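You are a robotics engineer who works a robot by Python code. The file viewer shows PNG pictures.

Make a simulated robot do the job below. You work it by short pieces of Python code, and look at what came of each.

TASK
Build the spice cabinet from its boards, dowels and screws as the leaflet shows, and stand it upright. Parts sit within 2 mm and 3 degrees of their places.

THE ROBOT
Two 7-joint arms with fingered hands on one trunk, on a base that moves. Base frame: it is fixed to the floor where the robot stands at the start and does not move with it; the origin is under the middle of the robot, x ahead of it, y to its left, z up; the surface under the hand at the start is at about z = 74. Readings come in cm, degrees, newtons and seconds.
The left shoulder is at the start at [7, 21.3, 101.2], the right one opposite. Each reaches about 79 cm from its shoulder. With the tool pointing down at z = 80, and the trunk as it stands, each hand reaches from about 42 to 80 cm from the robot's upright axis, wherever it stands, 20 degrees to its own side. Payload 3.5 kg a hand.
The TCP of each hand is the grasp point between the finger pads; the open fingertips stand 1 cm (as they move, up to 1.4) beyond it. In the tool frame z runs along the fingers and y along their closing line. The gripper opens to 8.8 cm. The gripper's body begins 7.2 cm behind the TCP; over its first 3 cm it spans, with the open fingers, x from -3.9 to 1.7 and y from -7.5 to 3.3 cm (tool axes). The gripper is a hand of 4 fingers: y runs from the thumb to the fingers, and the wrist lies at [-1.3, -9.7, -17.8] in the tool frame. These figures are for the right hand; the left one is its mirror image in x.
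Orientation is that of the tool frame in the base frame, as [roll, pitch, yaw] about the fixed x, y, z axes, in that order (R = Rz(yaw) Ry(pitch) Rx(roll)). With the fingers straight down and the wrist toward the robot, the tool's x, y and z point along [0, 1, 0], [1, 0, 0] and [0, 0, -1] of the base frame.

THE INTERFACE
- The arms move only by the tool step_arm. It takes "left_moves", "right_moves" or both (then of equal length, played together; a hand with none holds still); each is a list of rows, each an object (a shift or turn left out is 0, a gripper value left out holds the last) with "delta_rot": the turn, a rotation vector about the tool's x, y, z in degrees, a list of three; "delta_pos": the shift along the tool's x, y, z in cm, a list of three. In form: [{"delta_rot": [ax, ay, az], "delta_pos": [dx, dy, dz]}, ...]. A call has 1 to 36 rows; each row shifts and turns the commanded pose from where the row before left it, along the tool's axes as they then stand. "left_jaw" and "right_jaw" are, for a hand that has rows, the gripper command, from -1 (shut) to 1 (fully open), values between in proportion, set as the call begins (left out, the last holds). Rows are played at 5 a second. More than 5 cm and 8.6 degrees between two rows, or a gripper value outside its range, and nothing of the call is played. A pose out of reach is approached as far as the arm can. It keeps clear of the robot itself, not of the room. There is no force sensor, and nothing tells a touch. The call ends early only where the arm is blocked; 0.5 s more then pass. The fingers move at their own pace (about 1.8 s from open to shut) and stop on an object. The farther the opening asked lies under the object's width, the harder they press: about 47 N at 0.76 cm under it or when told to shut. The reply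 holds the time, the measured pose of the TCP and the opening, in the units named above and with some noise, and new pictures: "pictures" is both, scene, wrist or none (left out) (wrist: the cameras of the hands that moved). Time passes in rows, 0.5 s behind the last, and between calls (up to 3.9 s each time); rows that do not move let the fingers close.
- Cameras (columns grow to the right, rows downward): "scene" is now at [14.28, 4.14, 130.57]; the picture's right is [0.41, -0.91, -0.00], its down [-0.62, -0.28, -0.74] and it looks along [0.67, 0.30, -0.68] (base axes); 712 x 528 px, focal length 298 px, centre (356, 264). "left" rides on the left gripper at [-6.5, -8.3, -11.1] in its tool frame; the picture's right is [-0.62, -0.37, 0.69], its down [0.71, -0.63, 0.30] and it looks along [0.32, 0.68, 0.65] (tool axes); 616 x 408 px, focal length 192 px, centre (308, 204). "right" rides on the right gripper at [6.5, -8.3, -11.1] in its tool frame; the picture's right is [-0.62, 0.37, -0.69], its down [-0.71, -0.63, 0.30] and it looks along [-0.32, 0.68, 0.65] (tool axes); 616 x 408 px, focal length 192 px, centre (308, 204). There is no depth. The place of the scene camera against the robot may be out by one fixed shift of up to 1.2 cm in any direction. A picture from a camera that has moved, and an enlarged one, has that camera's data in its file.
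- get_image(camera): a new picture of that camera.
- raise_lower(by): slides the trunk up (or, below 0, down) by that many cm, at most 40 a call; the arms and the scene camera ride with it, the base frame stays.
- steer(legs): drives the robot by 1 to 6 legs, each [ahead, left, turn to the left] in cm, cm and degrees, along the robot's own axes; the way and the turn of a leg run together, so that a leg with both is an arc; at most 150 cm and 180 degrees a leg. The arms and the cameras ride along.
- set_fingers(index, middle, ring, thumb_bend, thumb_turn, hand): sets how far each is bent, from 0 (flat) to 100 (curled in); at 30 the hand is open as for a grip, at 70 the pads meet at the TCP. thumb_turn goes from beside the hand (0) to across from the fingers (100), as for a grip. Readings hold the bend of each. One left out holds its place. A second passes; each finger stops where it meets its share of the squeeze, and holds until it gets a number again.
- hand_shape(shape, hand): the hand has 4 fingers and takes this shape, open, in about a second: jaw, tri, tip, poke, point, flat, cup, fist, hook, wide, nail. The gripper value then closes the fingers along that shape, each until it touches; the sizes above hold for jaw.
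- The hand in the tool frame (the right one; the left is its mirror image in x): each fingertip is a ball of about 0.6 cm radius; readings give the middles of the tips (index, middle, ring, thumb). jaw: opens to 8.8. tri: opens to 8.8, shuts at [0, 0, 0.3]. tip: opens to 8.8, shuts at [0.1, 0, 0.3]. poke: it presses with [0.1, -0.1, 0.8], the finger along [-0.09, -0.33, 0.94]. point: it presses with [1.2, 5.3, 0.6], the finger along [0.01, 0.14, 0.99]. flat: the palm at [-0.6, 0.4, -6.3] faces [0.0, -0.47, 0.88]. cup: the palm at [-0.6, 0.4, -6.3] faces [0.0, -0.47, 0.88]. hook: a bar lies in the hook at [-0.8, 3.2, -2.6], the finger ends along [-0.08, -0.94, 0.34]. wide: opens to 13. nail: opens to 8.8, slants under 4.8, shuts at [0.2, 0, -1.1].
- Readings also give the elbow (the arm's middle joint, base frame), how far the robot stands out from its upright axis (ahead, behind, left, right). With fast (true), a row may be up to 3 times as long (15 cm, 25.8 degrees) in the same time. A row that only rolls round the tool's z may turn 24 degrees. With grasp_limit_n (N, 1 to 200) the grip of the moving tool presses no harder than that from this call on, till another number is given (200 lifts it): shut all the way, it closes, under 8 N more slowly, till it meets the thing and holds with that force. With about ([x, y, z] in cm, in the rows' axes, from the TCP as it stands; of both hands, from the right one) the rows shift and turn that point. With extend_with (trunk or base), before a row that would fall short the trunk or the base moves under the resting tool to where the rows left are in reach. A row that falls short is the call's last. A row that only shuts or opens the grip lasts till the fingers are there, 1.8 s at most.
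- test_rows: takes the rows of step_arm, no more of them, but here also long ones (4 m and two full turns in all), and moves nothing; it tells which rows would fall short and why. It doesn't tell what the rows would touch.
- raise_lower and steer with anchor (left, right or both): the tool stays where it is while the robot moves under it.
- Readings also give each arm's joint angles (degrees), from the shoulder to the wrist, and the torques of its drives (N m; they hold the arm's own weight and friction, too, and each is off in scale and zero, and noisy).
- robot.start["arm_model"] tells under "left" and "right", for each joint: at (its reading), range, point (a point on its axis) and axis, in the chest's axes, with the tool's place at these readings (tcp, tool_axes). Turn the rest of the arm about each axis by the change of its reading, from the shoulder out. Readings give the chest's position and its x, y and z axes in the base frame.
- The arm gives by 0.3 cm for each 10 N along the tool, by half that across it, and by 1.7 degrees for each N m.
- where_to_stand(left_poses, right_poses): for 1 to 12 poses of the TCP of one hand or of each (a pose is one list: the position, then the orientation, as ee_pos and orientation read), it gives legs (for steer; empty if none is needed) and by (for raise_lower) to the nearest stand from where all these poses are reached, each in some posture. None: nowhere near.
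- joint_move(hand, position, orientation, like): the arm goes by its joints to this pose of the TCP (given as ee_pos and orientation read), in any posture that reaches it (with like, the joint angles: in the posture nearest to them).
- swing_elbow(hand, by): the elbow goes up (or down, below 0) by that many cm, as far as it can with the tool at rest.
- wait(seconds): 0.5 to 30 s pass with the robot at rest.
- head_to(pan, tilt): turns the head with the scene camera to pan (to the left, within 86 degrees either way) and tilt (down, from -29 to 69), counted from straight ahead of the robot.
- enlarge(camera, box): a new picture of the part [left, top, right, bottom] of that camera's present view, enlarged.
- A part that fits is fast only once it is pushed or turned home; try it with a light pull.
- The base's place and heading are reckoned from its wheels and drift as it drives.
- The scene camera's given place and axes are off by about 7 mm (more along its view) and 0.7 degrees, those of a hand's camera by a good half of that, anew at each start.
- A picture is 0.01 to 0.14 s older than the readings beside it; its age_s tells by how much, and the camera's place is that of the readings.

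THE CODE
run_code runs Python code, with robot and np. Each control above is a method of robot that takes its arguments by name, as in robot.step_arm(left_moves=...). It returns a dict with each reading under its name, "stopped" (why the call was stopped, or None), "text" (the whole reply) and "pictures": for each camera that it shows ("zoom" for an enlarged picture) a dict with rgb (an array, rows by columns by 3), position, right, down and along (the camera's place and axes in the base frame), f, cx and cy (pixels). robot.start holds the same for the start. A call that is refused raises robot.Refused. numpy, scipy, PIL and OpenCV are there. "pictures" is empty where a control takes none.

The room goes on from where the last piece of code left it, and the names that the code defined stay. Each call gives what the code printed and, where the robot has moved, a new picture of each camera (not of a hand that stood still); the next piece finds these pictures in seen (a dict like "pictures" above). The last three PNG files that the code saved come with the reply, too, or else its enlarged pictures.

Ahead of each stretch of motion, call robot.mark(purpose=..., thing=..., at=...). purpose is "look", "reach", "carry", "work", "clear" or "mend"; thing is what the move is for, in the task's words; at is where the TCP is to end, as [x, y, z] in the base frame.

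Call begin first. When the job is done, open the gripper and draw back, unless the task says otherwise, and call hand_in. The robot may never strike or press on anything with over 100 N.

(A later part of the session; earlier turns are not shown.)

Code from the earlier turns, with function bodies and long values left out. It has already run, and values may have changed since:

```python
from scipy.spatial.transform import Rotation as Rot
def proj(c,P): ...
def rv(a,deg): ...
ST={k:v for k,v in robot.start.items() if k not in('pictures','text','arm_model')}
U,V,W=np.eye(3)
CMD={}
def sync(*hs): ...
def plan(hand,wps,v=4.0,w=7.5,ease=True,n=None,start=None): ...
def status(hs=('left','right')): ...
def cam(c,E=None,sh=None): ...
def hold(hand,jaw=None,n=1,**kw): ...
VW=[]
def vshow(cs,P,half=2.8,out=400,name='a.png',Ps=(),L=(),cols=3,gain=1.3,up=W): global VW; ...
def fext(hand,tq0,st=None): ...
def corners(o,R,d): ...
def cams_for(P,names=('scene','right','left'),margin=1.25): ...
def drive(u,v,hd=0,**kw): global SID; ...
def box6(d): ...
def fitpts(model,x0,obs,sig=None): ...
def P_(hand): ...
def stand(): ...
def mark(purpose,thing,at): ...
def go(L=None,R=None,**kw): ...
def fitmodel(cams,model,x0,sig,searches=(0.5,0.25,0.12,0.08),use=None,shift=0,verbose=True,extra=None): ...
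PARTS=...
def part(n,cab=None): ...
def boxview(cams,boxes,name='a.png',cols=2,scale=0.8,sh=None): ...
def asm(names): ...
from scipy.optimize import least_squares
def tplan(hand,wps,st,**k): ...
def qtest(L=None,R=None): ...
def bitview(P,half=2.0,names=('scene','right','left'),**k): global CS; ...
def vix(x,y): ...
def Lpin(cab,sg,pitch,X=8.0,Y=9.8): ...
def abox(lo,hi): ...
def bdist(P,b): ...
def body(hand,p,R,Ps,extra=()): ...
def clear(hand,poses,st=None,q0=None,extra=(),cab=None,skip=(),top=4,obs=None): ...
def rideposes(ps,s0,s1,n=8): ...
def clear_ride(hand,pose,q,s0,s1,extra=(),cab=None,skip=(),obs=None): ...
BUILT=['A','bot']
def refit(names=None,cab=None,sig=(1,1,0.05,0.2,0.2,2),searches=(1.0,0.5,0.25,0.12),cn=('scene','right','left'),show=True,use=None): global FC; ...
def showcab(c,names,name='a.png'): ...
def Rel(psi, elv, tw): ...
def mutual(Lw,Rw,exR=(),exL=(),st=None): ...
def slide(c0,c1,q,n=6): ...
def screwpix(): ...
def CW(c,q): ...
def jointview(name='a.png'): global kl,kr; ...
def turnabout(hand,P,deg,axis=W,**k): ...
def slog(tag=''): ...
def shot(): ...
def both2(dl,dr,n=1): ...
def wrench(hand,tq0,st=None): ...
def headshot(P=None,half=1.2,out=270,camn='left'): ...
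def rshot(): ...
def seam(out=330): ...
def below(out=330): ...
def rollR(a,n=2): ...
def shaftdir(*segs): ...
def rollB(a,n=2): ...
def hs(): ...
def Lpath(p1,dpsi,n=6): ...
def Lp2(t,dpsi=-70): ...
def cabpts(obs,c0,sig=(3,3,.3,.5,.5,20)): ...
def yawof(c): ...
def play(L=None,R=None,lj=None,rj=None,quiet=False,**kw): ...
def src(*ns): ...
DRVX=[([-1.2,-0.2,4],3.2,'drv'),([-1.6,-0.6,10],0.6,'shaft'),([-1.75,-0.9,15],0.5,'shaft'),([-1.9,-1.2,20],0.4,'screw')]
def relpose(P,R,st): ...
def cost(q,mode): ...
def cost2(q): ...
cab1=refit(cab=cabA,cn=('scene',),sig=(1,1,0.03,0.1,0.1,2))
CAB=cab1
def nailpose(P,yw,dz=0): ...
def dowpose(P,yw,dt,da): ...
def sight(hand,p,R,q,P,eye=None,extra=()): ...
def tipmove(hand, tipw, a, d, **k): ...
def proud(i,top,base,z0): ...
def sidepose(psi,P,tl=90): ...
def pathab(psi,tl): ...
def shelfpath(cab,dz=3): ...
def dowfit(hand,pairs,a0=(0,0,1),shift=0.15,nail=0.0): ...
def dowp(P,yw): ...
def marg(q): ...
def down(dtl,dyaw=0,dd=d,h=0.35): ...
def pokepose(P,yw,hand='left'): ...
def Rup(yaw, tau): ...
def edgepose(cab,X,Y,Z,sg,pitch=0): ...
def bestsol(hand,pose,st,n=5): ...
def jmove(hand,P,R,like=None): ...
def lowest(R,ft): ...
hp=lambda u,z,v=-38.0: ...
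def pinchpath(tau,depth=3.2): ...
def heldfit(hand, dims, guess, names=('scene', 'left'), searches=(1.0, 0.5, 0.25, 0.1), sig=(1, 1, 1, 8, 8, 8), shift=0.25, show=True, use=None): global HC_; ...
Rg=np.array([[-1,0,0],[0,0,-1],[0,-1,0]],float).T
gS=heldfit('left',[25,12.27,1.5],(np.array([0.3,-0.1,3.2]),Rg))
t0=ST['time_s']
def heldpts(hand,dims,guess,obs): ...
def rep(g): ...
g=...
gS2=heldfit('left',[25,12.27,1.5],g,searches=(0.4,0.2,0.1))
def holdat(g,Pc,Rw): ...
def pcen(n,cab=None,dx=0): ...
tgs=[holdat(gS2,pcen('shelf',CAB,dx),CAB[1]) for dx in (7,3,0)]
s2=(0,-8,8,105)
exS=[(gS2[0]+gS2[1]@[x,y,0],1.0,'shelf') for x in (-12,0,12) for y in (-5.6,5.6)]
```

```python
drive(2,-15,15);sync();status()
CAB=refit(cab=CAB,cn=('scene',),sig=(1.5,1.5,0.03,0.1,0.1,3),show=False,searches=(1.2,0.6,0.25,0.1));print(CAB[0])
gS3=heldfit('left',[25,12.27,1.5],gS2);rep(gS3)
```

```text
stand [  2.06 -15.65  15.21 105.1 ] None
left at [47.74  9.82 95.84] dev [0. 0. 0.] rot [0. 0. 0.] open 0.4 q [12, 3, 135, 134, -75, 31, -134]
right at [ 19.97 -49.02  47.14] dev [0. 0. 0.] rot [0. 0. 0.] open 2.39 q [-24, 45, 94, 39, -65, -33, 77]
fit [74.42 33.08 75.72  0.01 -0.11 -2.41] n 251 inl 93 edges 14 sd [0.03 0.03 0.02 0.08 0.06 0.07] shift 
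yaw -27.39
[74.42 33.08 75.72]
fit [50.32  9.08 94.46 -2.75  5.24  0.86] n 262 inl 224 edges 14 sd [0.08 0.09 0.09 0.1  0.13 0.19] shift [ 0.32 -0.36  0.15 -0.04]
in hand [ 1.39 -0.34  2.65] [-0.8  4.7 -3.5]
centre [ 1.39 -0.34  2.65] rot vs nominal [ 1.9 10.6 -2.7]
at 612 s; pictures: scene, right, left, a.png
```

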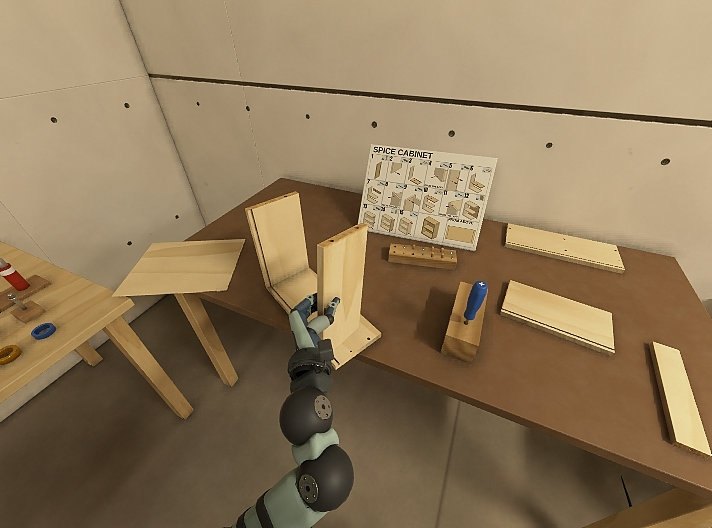

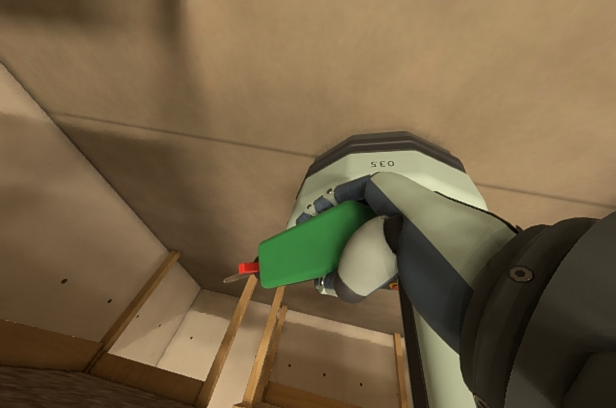

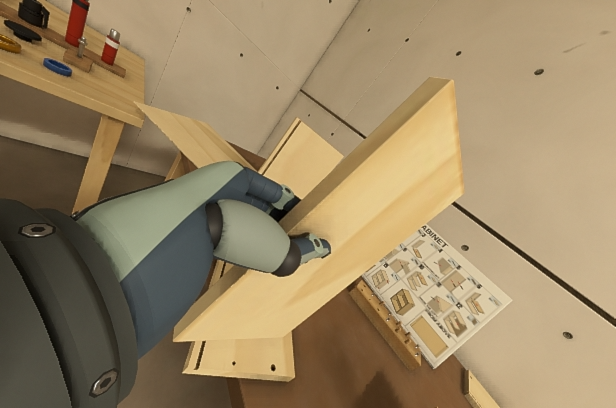

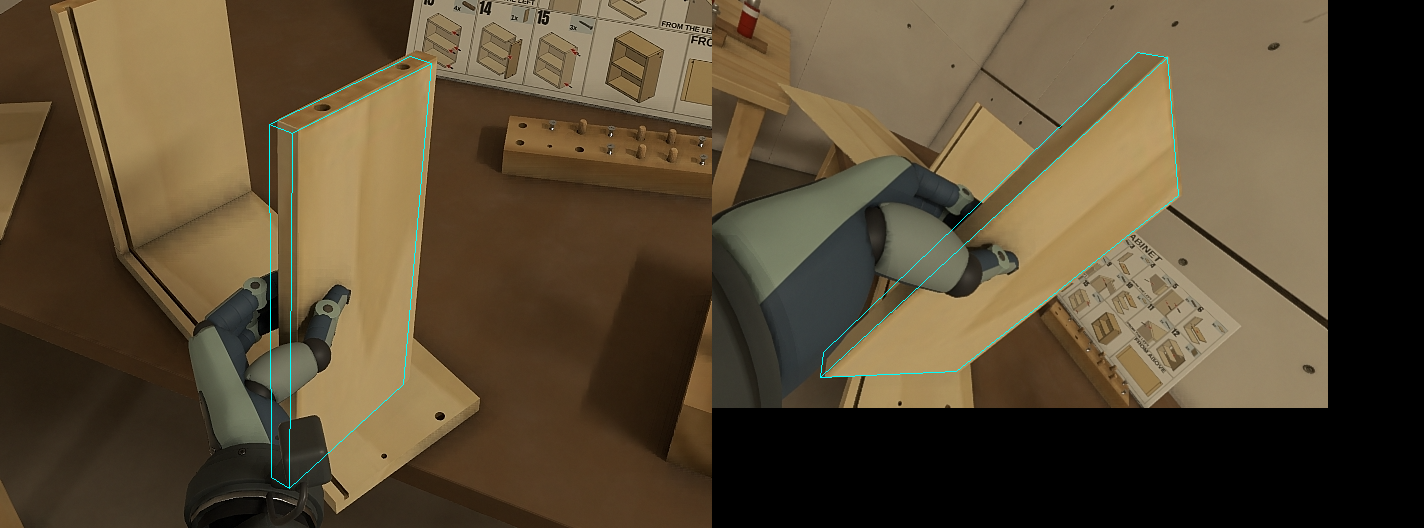

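```python
c0=HC_[0]
CAB=cabpts([(c0,(0,0,34),479,399),(c0,(0,14,34),336,499),(c0,(0,0,1.5),251,191),(c0,(0,3.48,33.25),440,416),(c0,(0,9,33.25),384,456),(c0,(0,14,1.5),124,255)],cab1,sig=(3,3,.05,.2,.2,5));print(CAB[0],yawof(CAB))
def jointfit(hand,pn,g,cab,names=('scene','left'),searches=(0.5,0.25,0.1),built=None,sigc=(1,1,0.05,0.1,0.1,2),sigp=(1,1,1,6,6,6),shift=0.2,show=True,use=None):
    global HC_
    built=built or BUILT;p,R=P_(hand);dims=np.array(PARTS[pn][1],float);mb_=box6(dims);mb_.R0=R@g[1];ma_=asm(built);ma_.R0=cab[1]
    model=lambda x:ma_(x[:6])+mb_(x[6:]);x0=np.r_[cab[0],0,0,0,p+R@g[0],0,0,0]
    HC_=cams_for(np.vstack([corners(*b) for b in model(x0)]),names,margin=1.1);x=fitmodel(HC_,model,x0,np.r_[sigc,sigp],searches,shift=shift,use=use)
    rm=lambda a:Rot.from_rotvec(np.radians(a)).as_matrix();cab=(x[:3],rm(x[3:6])@cab[1]);Rw=rm(x[9:12])@mb_.R0
    if show: boxview(HC_,model(x),cols=2,scale=1)
    g=(R.T@(x[6:9]-p),R.T@Rw);low=x[6:9]-Rw[:,0]*dims[0]/2;tgt=pcen(pn,cab)-cab[1][:,0]*dims[0]/2
    print('cab',cab[0],'yaw %.2f'%yawof(cab),'| low end in cab axes',cab[1].T@(low-tgt),'rot',np.degrees(Rot.from_matrix(cab[1].T@Rw).as_rotvec()).round(1));return g,cab
gS3,CAB=jointfit('left','shelf',gS3,CAB);rep(gS3)
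```

```text
pts [73.31 33.73 75.73  0.06 -0.   -0.03] 2.9
[73.31 33.73 75.73] -25.01732250596979
fit [72.91 34.28 75.68  0.02 -0.02  0.21 50.4   9.23 94.72  0.24 -0.07  0.24] n 724 inl 496 edges 40 sd [0.04 0.04 0.04 0.05 0.07 0.05 0.03 0.03 0.03 0.06 0.08 0.13] shift [ 0.54 -0.11  0.1   0.39]
cab [72.91 34.28 75.68] yaw -24.81 | low end in cab axes [ 6.71  5.43 17.45] rot [14.2  3.6 -9.8]
centre [ 1.13 -0.17  2.71] rot vs nominal [ 1.6 10.5 -2.5]
at 612 s; pictures: a.png
```

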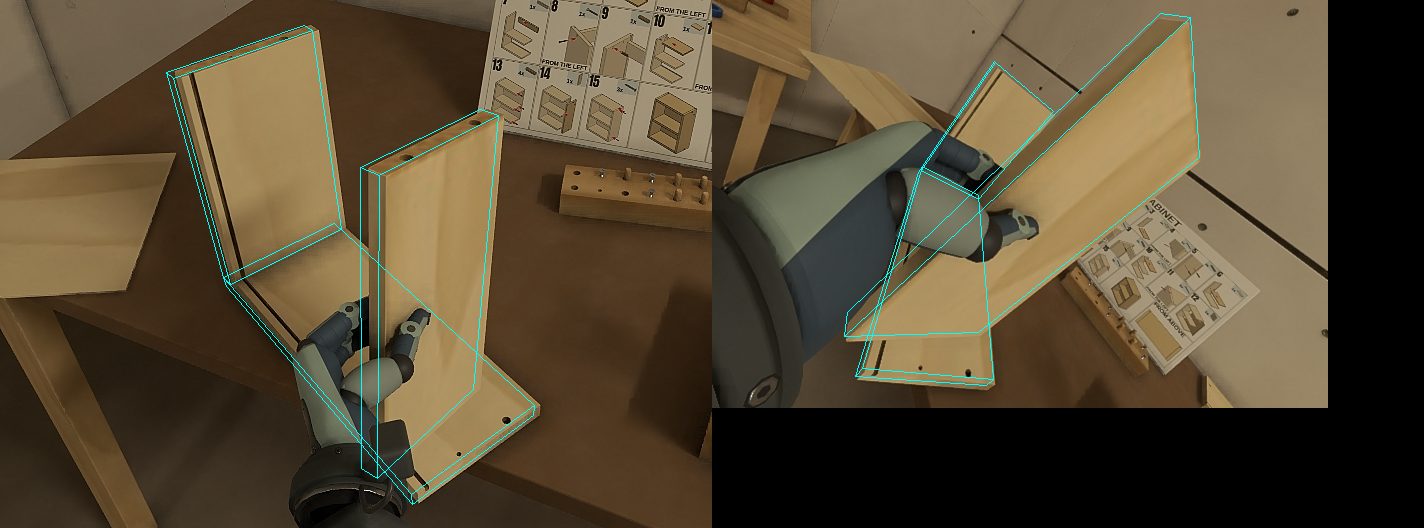

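```python
def creep(g,t,w=1.4,s=0.03):
    Q=rv(np.array([0,1.,0]),w*t);pv=np.array([0,0,0.3]);return (pv+Q@(g[0]-pv)+[s*t,0,0],Q@g[1])
gp=creep(gS3,2.3);tg=holdat(gp,pcen('shelf',CAB,3.0),CAB[1])
Lp_=plan('left',[(tg[0]+W*2.2+CAB[1][:,2]*2,tg[1]),tg],v=3.5);print(len(Lp_));t0=ST['time_s'];go(Lp_);print(ST['time_s']-t0)
gS4,CAB=jointfit('left','shelf',gp,CAB,searches=(0.8,0.4,0.2,0.1));rep(gS4);rep(gp)
Dm=CW(CAB,[2.2,6.54,15.77]);bitview(Dm,half=6,names=('scene','left'),name='b.png');vshow(CS,Dm,half=6,out=700,name='b.png')
```

```text
7
left at [57.71 24.16 91.97] dev [-0.08  0.2   0.09] rot [-0.2  0.4  0.3] open 0.37 q [35, 47, 121, 97, -43, 20, -39]
2.5
fit [73.28 34.01 75.7  -0.06  0.04 -0.18 60.47 22.66 91.42 -2.54 -0.49 -0.63] n 682 inl 621 edges 33 sd [0.04 0.06 0.04 0.07 0.07 0.06 0.02 0.05 0.03 0.06 0.07 0.15] shift [ 0.21  0.06 -0.02  0.44]
cab [73.28 34.01 75.7 ] yaw -24.99 | low end in cab axes [3.19 0.05 0.46] rot [-0.1  2.3  1.2]
centre [ 1.25 -0.33  2.91] rot vs nominal [ 1.9 12.3 -4.7]
centre [ 1.34 -0.17  2.64] rot vs nominal [ 1.5 13.8 -2.5]
at 614 s; pictures: scene, left, a.png, b.png
```

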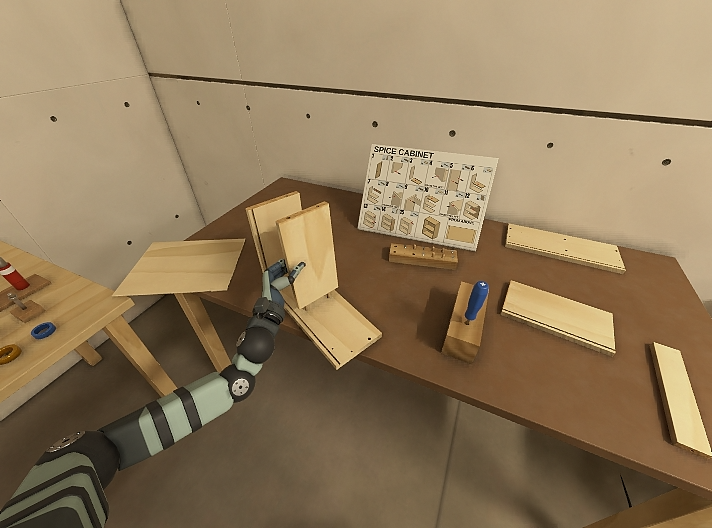

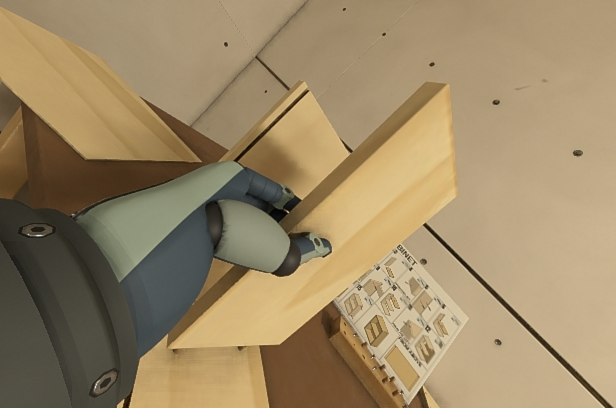

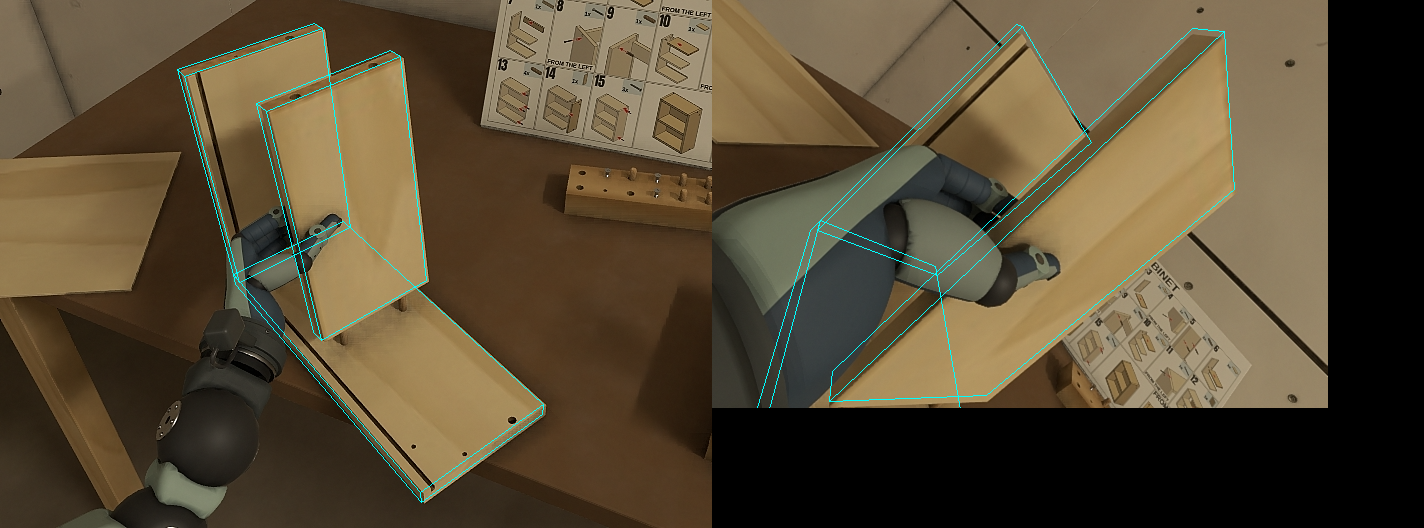

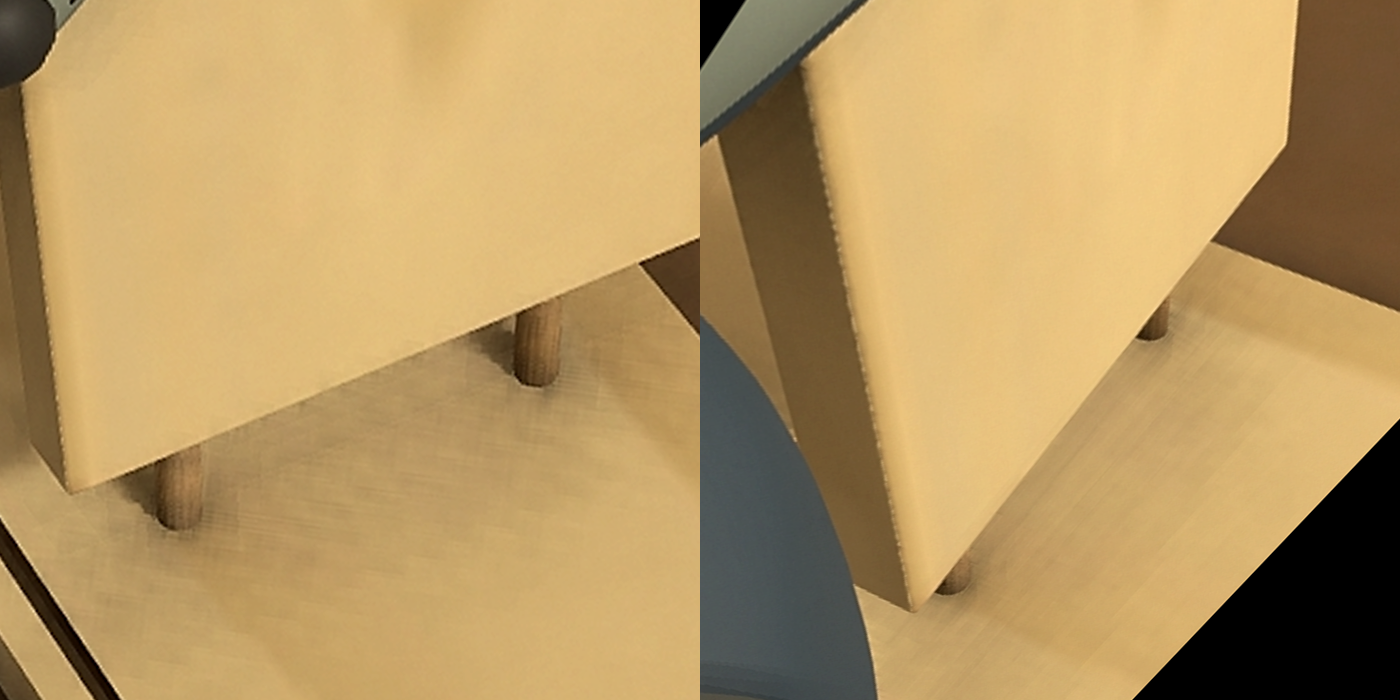

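```python
def localfit(cab,pn,x0,refs,pts,Rrel=None):
    # refs: (cabpoint,px) fixed to the cabinet ; pts: (cabpoint nominal,px) on the held part ; x: shift of low end (cab axes) + rot
    o,R,d=part(pn,(np.zeros(3),np.eye(3)));low=o+np.array([0,d[1]/2,d[2]/2])
    def res(x):
        Q=Rot.from_rotvec(np.radians(x[3:6])).as_matrix();r=[]
        for lst,mvb in ((refs,0),(pts,1)):
            for q,px in lst:
                i=vix(*px);v=VW[i];q=np.array(q,float);q=low+x[:3]+Q@(q-low) if mvb else q
                k=dict(cam(v));k['position']=k['position']+x[6+3*i:9+3*i];Pw=CW(cab,q);s=v['f']/np.linalg.norm(Pw-v['p'])
                r+=list((proj(k,Pw)[0]+v['off']-px)/s/0.03)
        return np.r_[r,(x[:3]-x0[:3])/0.5,(x[3:6]-x0[3:6])/[1,0.4,0.4],x[6:]/0.4]
    so=least_squares(res,np.r_[x0,np.zeros(3*len(VW))]);sd=np.sqrt(np.diag(np.linalg.inv(so.jac.T@so.jac)));print('low',so.x[:3],'rot',so.x[3:6],'sd',sd[:4],'max',np.abs(so.fun).max().round(1));return so.x[:6]
D1=(0,3.0,15.77);D2=(0,10.08,15.77);BR=(0,12.67,16.52);BL=(0,12.67,15.02);FR=(0,0.4,16.52)
x=localfit(CAB,'shelf',np.array([3.19,0.05,0.46,-0.1,2.3,1.2]),[(D2,(180,512)),(D1,(537,370)),(D2,(950,580)),(D1,(1153,328))],[(BR,(72,493)),(BL,(31,443)),(BR,(915,611)),(FR,(1287,146))])
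```

```text
low [ 3.02 -0.08  0.52] rot [-0.7   2.54  1.12] sd [0.08 0.05 0.05 0.26] max 2.6
at 614 s; pictures: none, as the robot has not moved
```

```python
def relg(hand,cab,pn,x):
    # in-hand pose (w.r.t. commanded tool pose) from a relative pose x
    p,R=CMD[hand];d=np.array(PARTS[pn][1],float);Rw=cab[1]@Rot.from_rotvec(np.radians(x[3:6])).as_matrix()
    low=pcen(pn,cab)-cab[1][:,0]*d[0]/2+cab[1]@x[:3];return (R.T@(low+Rw[:,0]*d[0]/2-p),R.T@Rw)
gc=creep(relg('left',CAB,'shelf',np.array([3.08,-0.03,0.5,-0.4,2.4,1.15])),1.0,w=0.7)
wp=[holdat(gc,pcen('shelf',CAB)+CAB[1][:,0]*dx,CAB[1]) for dx in (2.7,2.35,1.95,1.6)]
tq=np.array(ST['left_joint torques']);play(wp);print(fext('left',tq))
gS5,CAB=jointfit('left','shelf',gc,CAB,searches=(0.5,0.25,0.1));rep(gS5)
bitview(Dm,half=6,names=('scene','left'),name='b.png');vshow(CS,Dm,half=6.6,out=700,name='b.png')
```

```text
left at [58.07 24.04 90.5 ] dev [ 0.12  0.24 -0.  ] rot [-0.1 -0.3  0. ] open 0.38 q [35, 46, 120, 93, -45, 16, -40]
[-0.59  0.07  4.76]
fit [73.21 34.   75.69 -0.01  0.   -0.01 60.55 22.46 90.13 -0.48 -0.43 -0.26] n 701 inl 635 edges 34 sd [0.04 0.06 0.04 0.06 0.07 0.05 0.02 0.05 0.03 0.06 0.07 0.15] shift [ 0.23  0.   -0.05  0.39]
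cab [73.21 34.   75.69] yaw -24.99 | low end in cab axes [ 1.9  -0.09  0.12] rot [-0.2  0.2  0.9]
centre [ 0.99 -0.54  2.74] rot vs nominal [ 2.  12.7 -5.4]
at 616 s; pictures: scene, left, a.png, b.png
```

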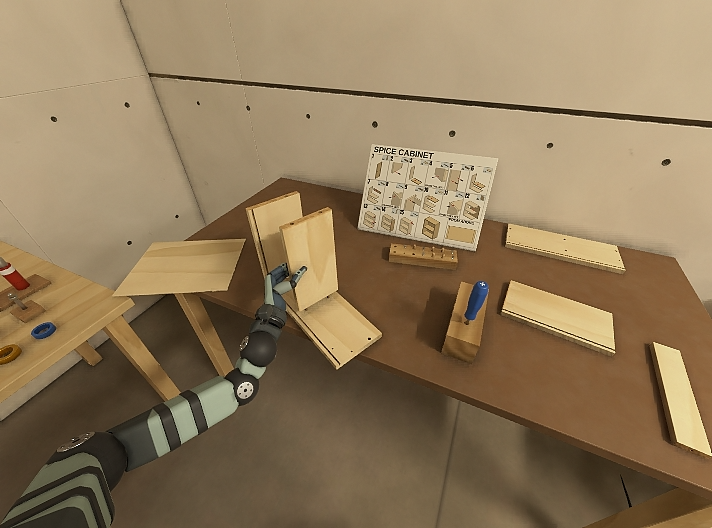

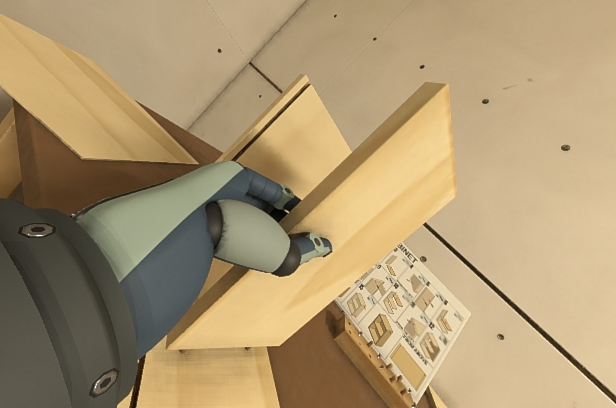

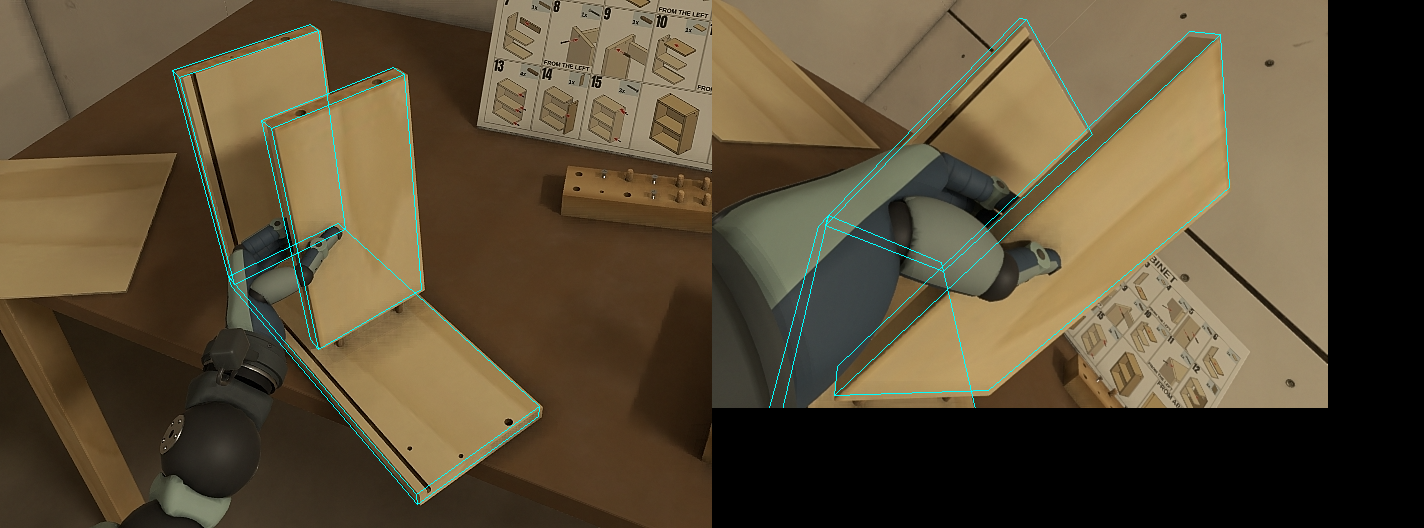

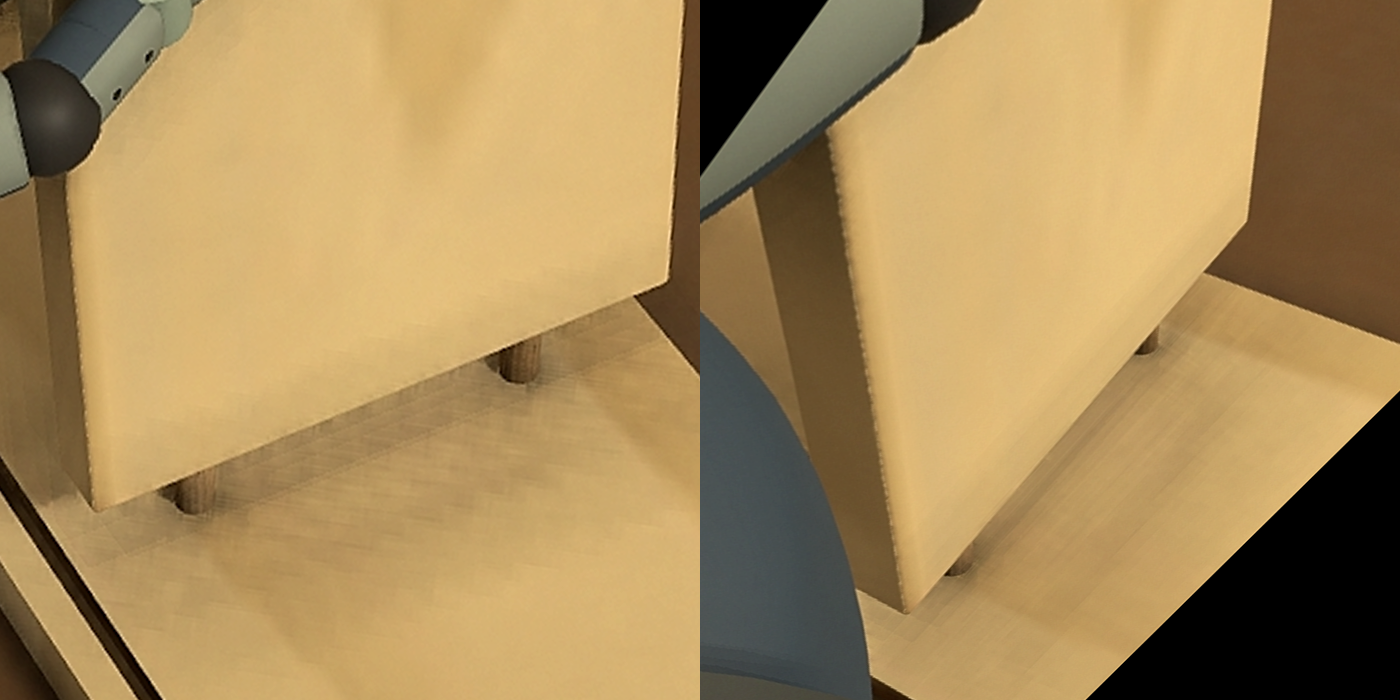

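```python
x=localfit(CAB,'shelf',np.array([1.9,-0.09,0.12,-0.2,0.2,0.9]),[(D2,(195,499)),(D1,(519,368)),(D2,(957,561)),(D1,(1146,343))],[(BR,(97,512)),(FR,(668,280)),(BR,(907,614)),(FR,(1248,221))])
```

```text
low [ 1.81 -0.18  0.12] rot [-0.62  0.2   0.91] sd [0.08 0.05 0.05 0.24] max 1.4
at 616 s; pictures: none, as the robot has not moved
```

```python
mark('work','shelf',CMD['left'][0]-W*1.6)
p,R=CMD['left'];dl=CAB[1]@[0,0.13,-0.12]
play([(p+dl-W*0.1,R),(p+dl-W*0.5,R),(p+dl-W*0.9,R)]);print(fext('left',tq))
gS5,CAB=jointfit('left','shelf',gS5,CAB,searches=(0.6,0.3,0.1),show=False);rep(gS5)
bitview(Dm,half=6,names=('scene','left'),name='b.png');vshow(CS,Dm,half=6.6,out=700,name='b.png')
```

```text
left at [57.69 24.19 90.42] dev [-0.2   0.23  0.82] rot [-0.1 -1.  -0.1] open 0.37 q [35, 45, 119, 92, -46, 15, -39]
[ 0.43 -0.01 15.93]
fit [73.2  34.06 75.7  -0.03 -0.    0.01 60.3  22.7  90.25 -0.96 -0.16 -0.34] n 697 inl 613 edges 35 sd [0.04 0.06 0.04 0.06 0.07 0.05 0.02 0.05 0.03 0.06 0.07 0.16] shift [ 0.29  0.03 -0.01  0.36]
cab [73.2  34.06 75.7 ] yaw -24.98 | low end in cab axes [ 2.01 -0.05  0.17] rot [-0.7  0.7  2. ]
centre [ 0.87 -0.38  2.85] rot vs nominal [ 2.2 12.2 -6.2]
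at 617 s; pictures: scene, b.png
```

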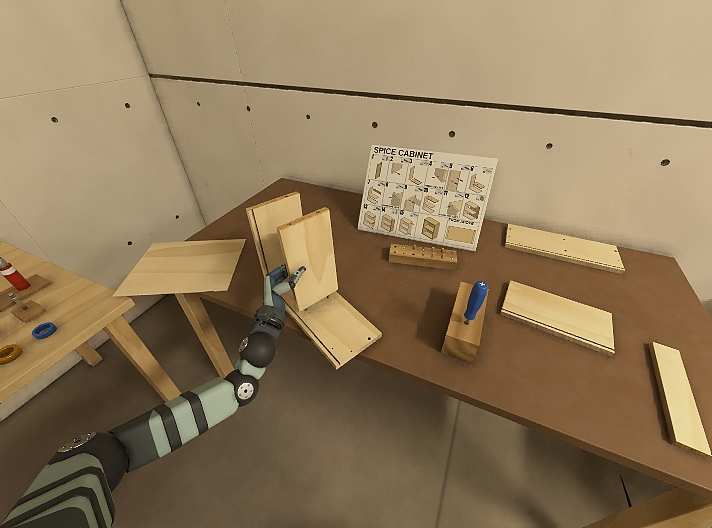

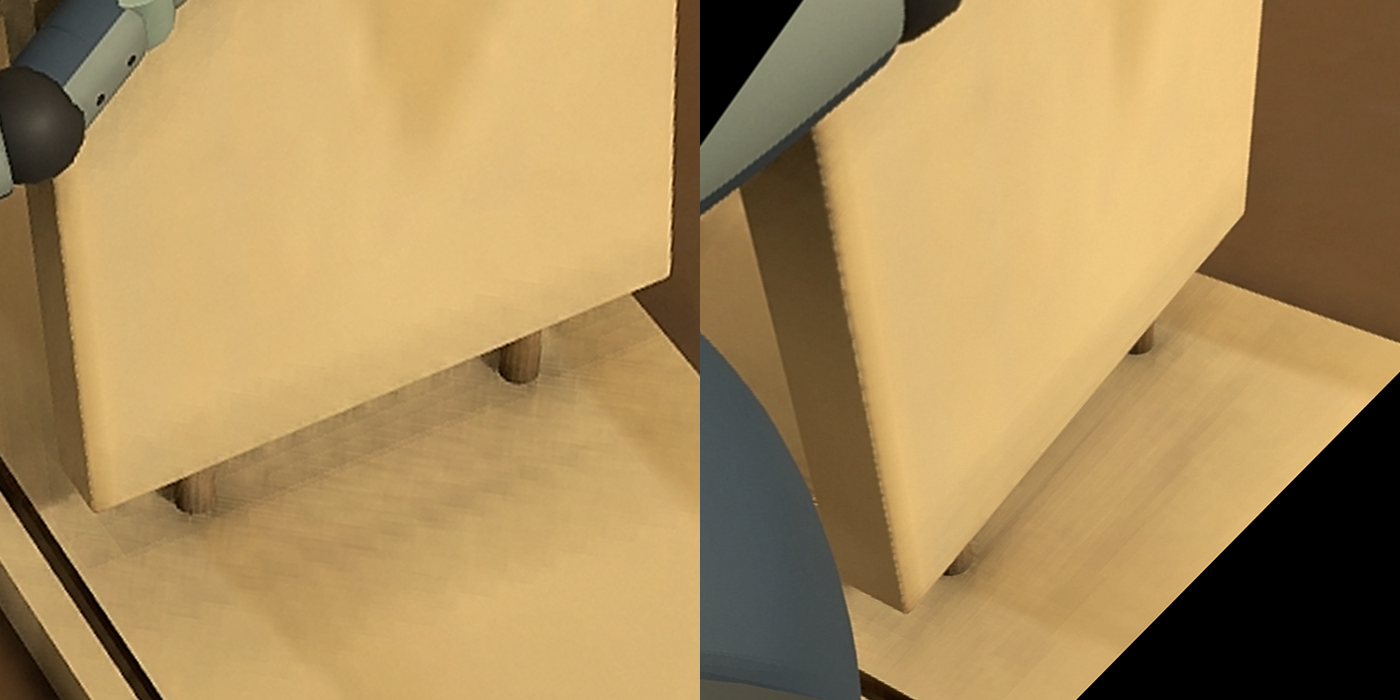

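```python
def localfit(cab,pn,x0,refs,pts,rest=(),sr=(1,0.4,0.4)):
    o,R,d=part(pn,(np.zeros(3),np.eye(3)));low=o+np.array([0,d[1]/2,d[2]/2])
    def res(x):
        Q=Rot.from_rotvec(np.radians(x[3:6])).as_matrix();r=[]
        for lst,mvb in ((refs,0),(pts,1)):
            for q,px in lst:
                i=vix(*px);v=VW[i];q=np.array(q,float);q=low+x[:3]+Q@(q-low) if mvb else q
                k=dict(cam(v));k['position']=k['position']+x[6+3*i:9+3*i];Pw=CW(cab,q);s=v['f']/np.linalg.norm(Pw-v['p'])
                r+=list((proj(k,Pw)[0]+v['off']-px)/s/0.03)
        for q,h in rest: r.append(((low+x[:3]+Q@(np.array(q,float)-low))[0]-h)/0.01)
        return np.r_[r,(x[:3]-x0[:3])/0.5,(x[3:6]-x0[3:6])/np.array(sr),x[6:]/0.4]
    so=least_squares(res,np.r_[x0,np.zeros(3*len(VW))]);sd=np.sqrt(np.diag(np.linalg.inv(so.jac.T@so.jac)));print('low',so.x[:3],'rot',so.x[3:6],'sd',sd[:4],'max',np.abs(so.fun).max().round(1),'cost %.1f'%so.cost);return so.x[:6]
refs=[(D2,(195,499)),(D1,(519,368)),(D2,(957,561)),(D1,(1141,343))];pts=[(BR,(96,513)),(FR,(671,275)),(BR,(907,614)),(FR,(1245,212))]
x0=np.array([2.01,-0.05,0.17,-0.7,0.7,2.0])
localfit(CAB,'shelf',x0,refs,pts)
for h in (2.0,1.85,1.7): x=localfit(CAB,'shelf',x0,refs,pts,rest=[(D2,h)])
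bitview(CW(CAB,[1.5,11.3,16]),half=2.5,names=('scene','left'));vshow(CS,CW(CAB,[1.5,11.3,16]),half=2.5,out=700)
```

```text
low [ 1.9  -0.18  0.15] rot [-1.1   0.7   2.14] sd [0.08 0.05 0.05 0.24] max 1.3 cost 5.6
low [ 2.1  -0.05  0.27] rot [-0.81  0.63  1.71] sd [0.02 0.03 0.03 0.22] max 2.0 cost 9.5
low [ 1.97 -0.13  0.19] rot [-0.99  0.67  1.99] sd [0.02 0.03 0.03 0.22] max 1.5 cost 6.1
low [ 1.84 -0.21  0.11] rot [-1.18  0.72  2.27] sd [0.02 0.03 0.03 0.22] max 1.2 cost 6.0
at 617 s; pictures: a.png
```

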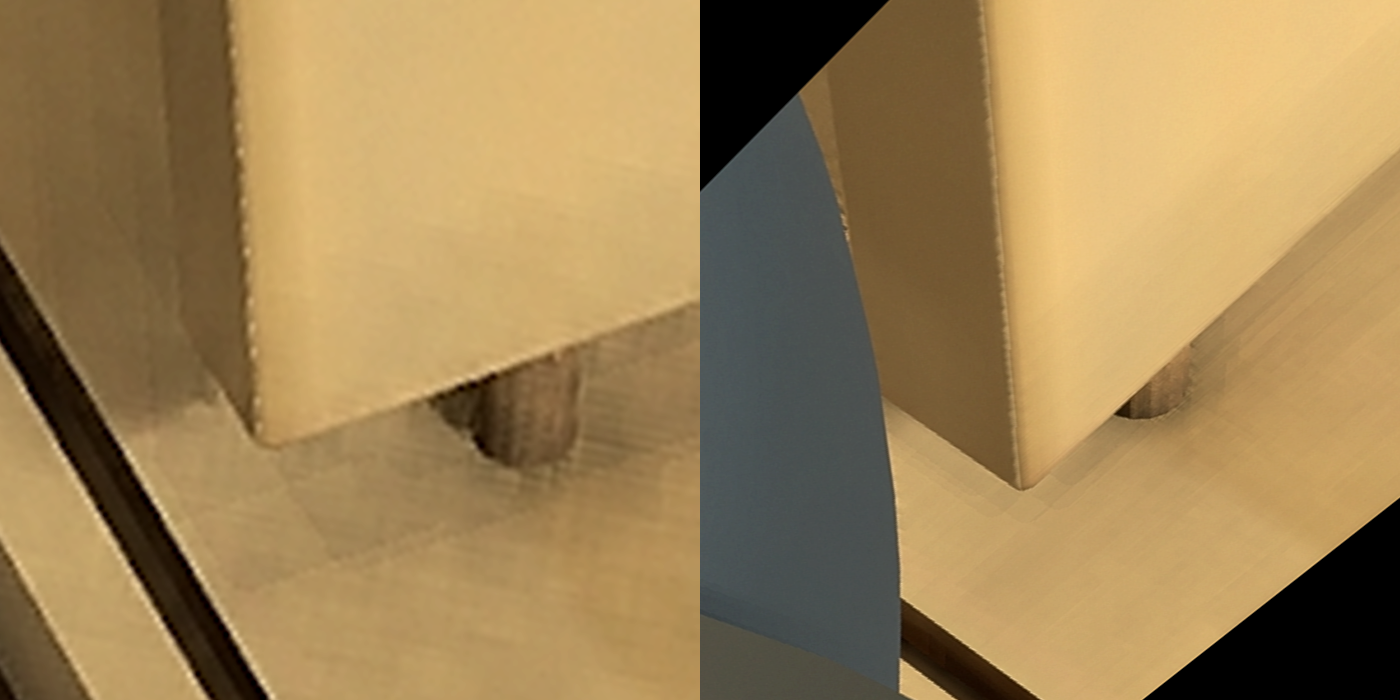

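```python
p,R=CMD['left'];lowW=CW(CAB,[2.0,6.54,15.77]);Q=CAB[1]@Rot.from_rotvec(np.radians([0.5,-0.4,-0.8])).as_matrix()@CAB[1].T
p2=lowW+Q@(p+W*0.85-lowW)+CAB[1]@[0.3,-0.05,-0.25]
play([(p+W*0.9,R),(p2,Q@R)]);print(fext('left',tq))
gS5,CAB=jointfit('left','shelf',gS5,CAB,searches=(0.6,0.3,0.1),show=False);rep(gS5)
bitview(Dm,half=6,names=('scene','left'),name='b.png');vshow(CS,Dm,half=6.6,out=700,name='b.png')
```

```text
left at [58.09 24.17 90.63] dev [-0.06  0.18 -0.16] rot [0.1 0.3 0. ] open 0.42 q [36, 46, 119, 94, -45, 18, -41]
[ 0.38 -0.32  0.09]
fit [73.24 34.01 75.71  0.05  0.04  0.01 60.76 22.8  90.32  3.87 -1.96  1.29] n 704 inl 629 edges 33 sd [0.05 0.07 0.04 0.06 0.07 0.05 0.03 0.06 0.03 0.06 0.07 0.16] shift [ 0.23  0.04 -0.12  0.38]
cab [73.24 34.01 75.71] yaw -24.98 | low end in cab axes [ 2.1   0.03 -1.11] rot [ 1.2 -3.6  0.3]
centre [ 0.91 -0.29  2.86] rot vs nominal [ 1.3 12.  -1.8]
at 618 s; pictures: scene, left, b.png
```

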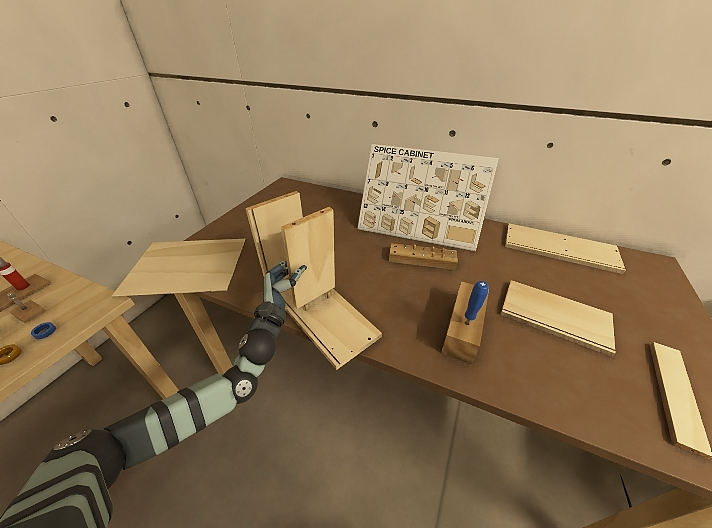

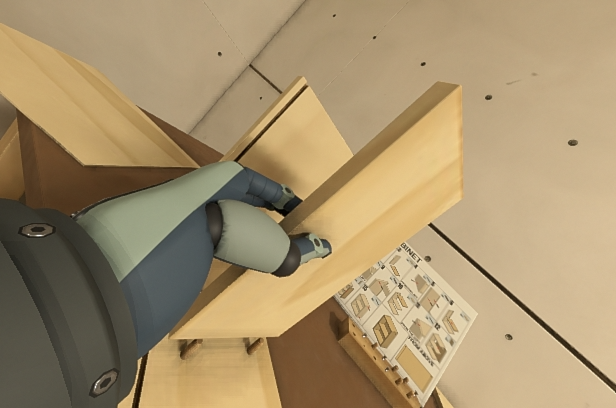

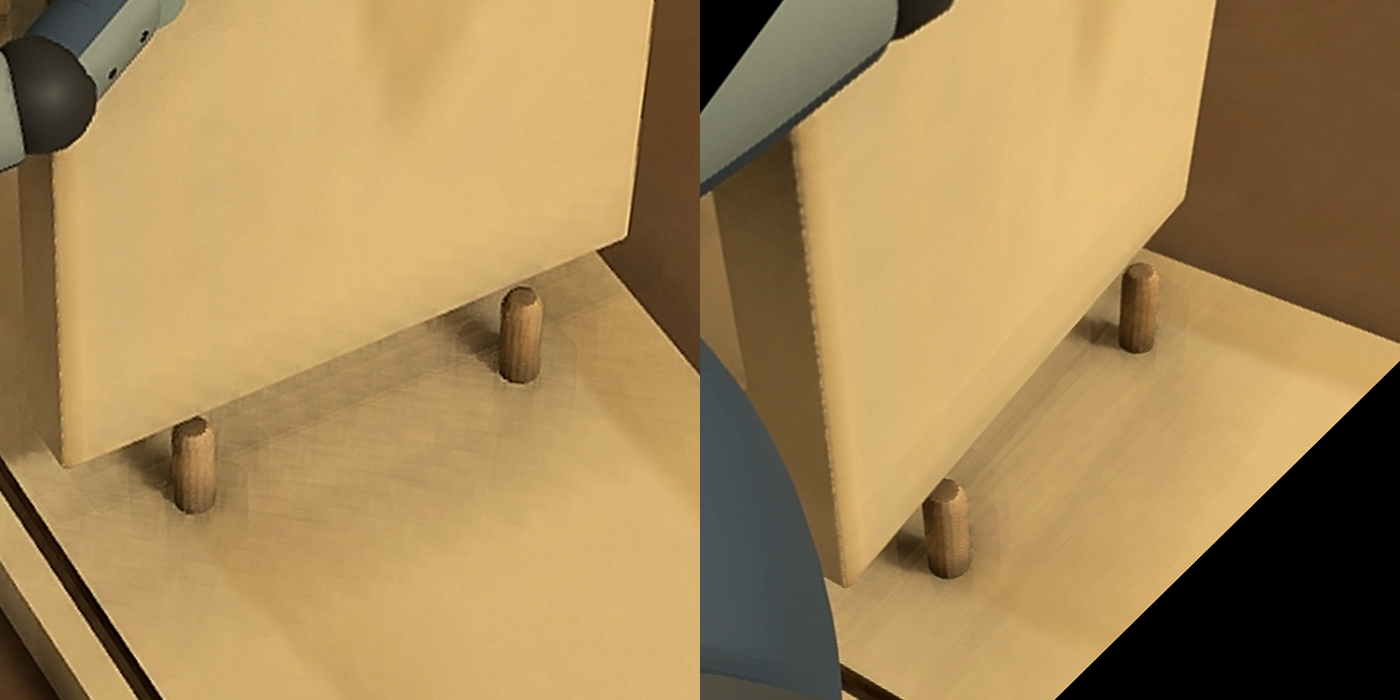

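```python
gc=relg('left',CAB,'shelf',np.array([2.2,0.08,-1.0,1.2,-3.6,0.3]))
wp=[holdat(gc,pcen('shelf',CAB)+CAB[1]@np.array(d_),CAB[1]) for d_ in ((2.4,-0.05,-0.5),(2.3,-0.08,-0.25))]
play(wp);print(ST['left_fingertips'])
gS5,CAB=jointfit('left','shelf',gS5,CAB,searches=(0.6,0.3,0.1),show=False);rep(gS5)
bitview(Dm,half=6,names=('scene','left'),name='b.png');vshow(CS,Dm,half=6.6,out=700,name='b.png')
```

```text
left at [58.44 24.27 91.04] dev [0.04 0.27 0.12] rot [-0.   0.1  0.3] open 0.33 q [36, 47, 120, 95, -41, 21, -37]
[[-0.43, 0.8, 0.3], [1.09, 0.8, 0.36], [2.32, 0.79, 0.0], [0.16, -1.14, 0.21]]
fit [73.22 34.   75.69 -0.04  0.02 -0.   60.97 22.72 90.27  0.07  2.47 -0.35] n 670 inl 600 edges 30 sd [0.05 0.08 0.04 0.08 0.07 0.06 0.03 0.06 0.03 0.07 0.09 0.19] shift [ 0.23  0.02 -0.05  0.38]
cab [73.22 34.   75.69] yaw -24.98 | low end in cab axes [ 2.04  0.31 -0.13] rot [-0.   0.9 -2.1]
centre [ 1.35 -0.45  2.72] rot vs nominal [ 1.6 14.3 -2.8]
at 619 s; pictures: scene, left, b.png
```

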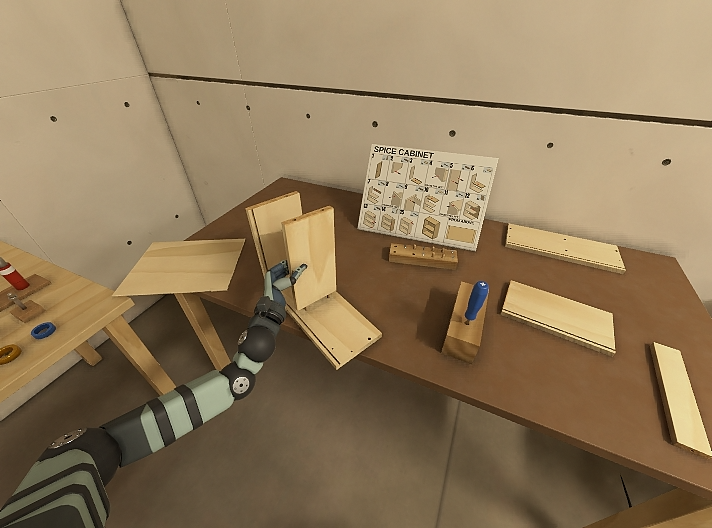

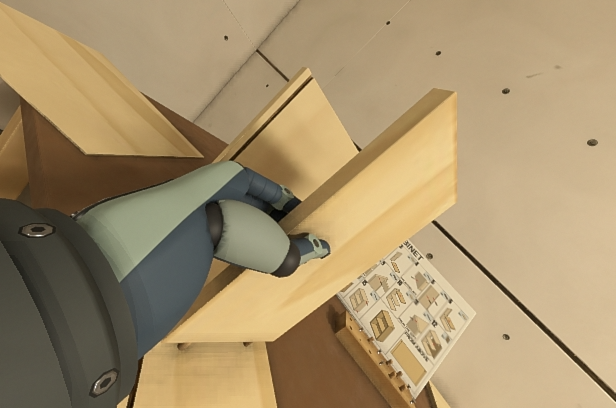

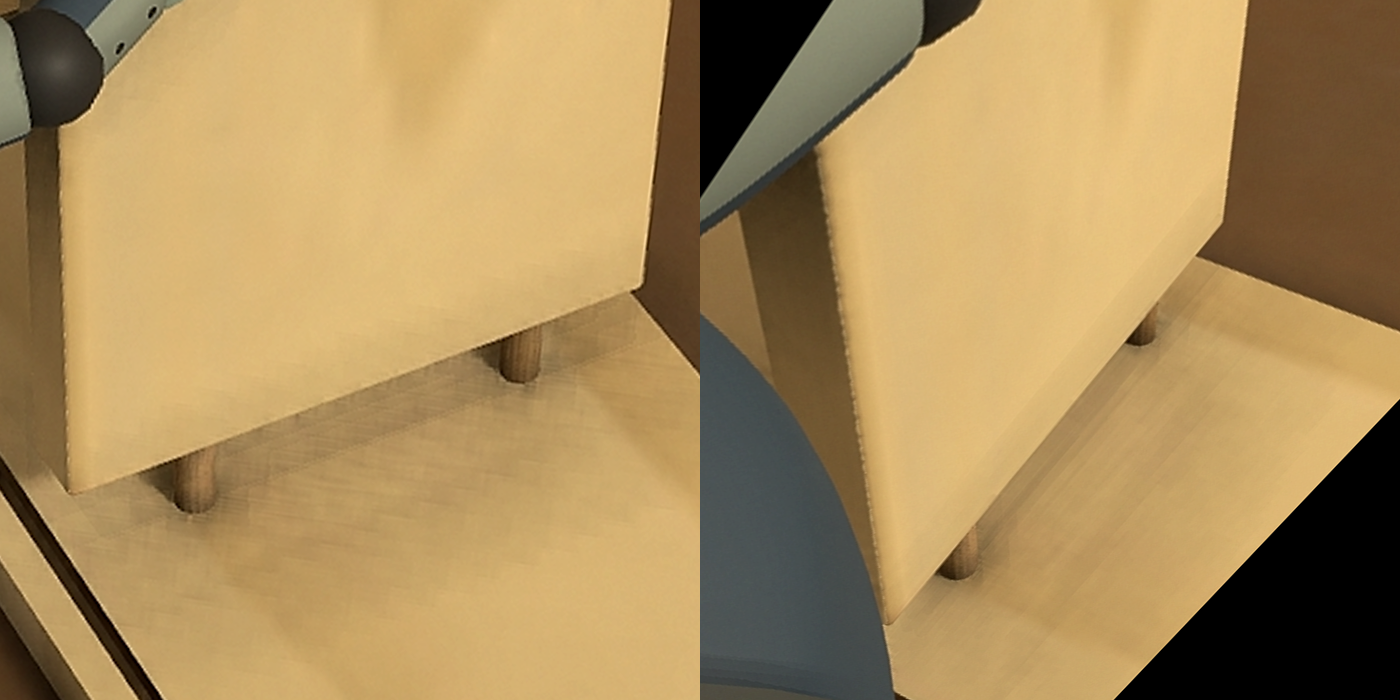

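```python
x=localfit(CAB,'shelf',np.array([2.14,0.36,-0.03,0,0.9,-2.1]),[(D2,(195,499)),(D1,(519,368)),(D2,(958,564)),(D1,(1141,334))],[(BR,(71,495)),(FR,(645,288)),(BR,(887,628)),(FR,(1224,220))],rest=[(D1,2.02)])
gc=relg('left',CAB,'shelf',np.array([2.15,(0.36+x[1])/2,(-0.03+x[2])/2,x[3]/2,0.9,-2.1]));Qz=Rot.from_rotvec(np.radians([0,0,0.8])).as_matrix()
def lowat(g,pn,d_,Q=np.eye(3),cab=None):
    cab=cab or CAB;Rw=cab[1]@Q;h=PARTS[pn][1][0]/2;return holdat(g,pcen(pn,cab)-cab[1][:,0]*h+cab[1]@np.array(d_,float)+Rw[:,0]*h,Rw)
wp=[lowat(gc,'shelf',d_,Qz) for d_ in ((2.4,-0.1,-0.05),(2.2,-0.18,-0.07),(1.7,-0.18,-0.07))]
play(wp);print(fext('left',tq))
gS5,CAB=jointfit('left','shelf',gS5,CAB,searches=(0.6,0.3,0.1),show=False);rep(gS5)
bitview(Dm,half=6,names=('scene','left'),name='b.png');vshow(CS,Dm,half=6.6,out=700,name='b.png')
```

```text
low [2.15 0.34 0.04] rot [-0.33  0.84 -2.19] sd [0.02 0.03 0.03 0.23] max 2.4 cost 7.2
left at [58.29 24.1  90.35] dev [0.06 0.17 0.01] rot [ 0.  -0.2  0.1] open 0.37 q [34, 45, 120, 92, -45, 16, -37]
[3.02 0.03 2.72]
fit [73.15 34.11 75.68  0.01 -0.03  0.04 60.77 22.78 89.82  0.41  0.73 -0.05] n 702 inl 610 edges 34 sd [0.05 0.07 0.04 0.07 0.07 0.05 0.03 0.06 0.03 0.07 0.08 0.18] shift [ 0.34  0.   -0.12  0.47]
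cab [73.15 34.11 75.68] yaw -24.94 | low end in cab axes [ 1.59 -0.09 -0.3 ] rot [-0.1 -0.2  0.2]
centre [ 1.24 -0.26  2.57] rot vs nominal [ 1.7 15.1 -2.7]
at 621 s; pictures: scene, left, b.png
```

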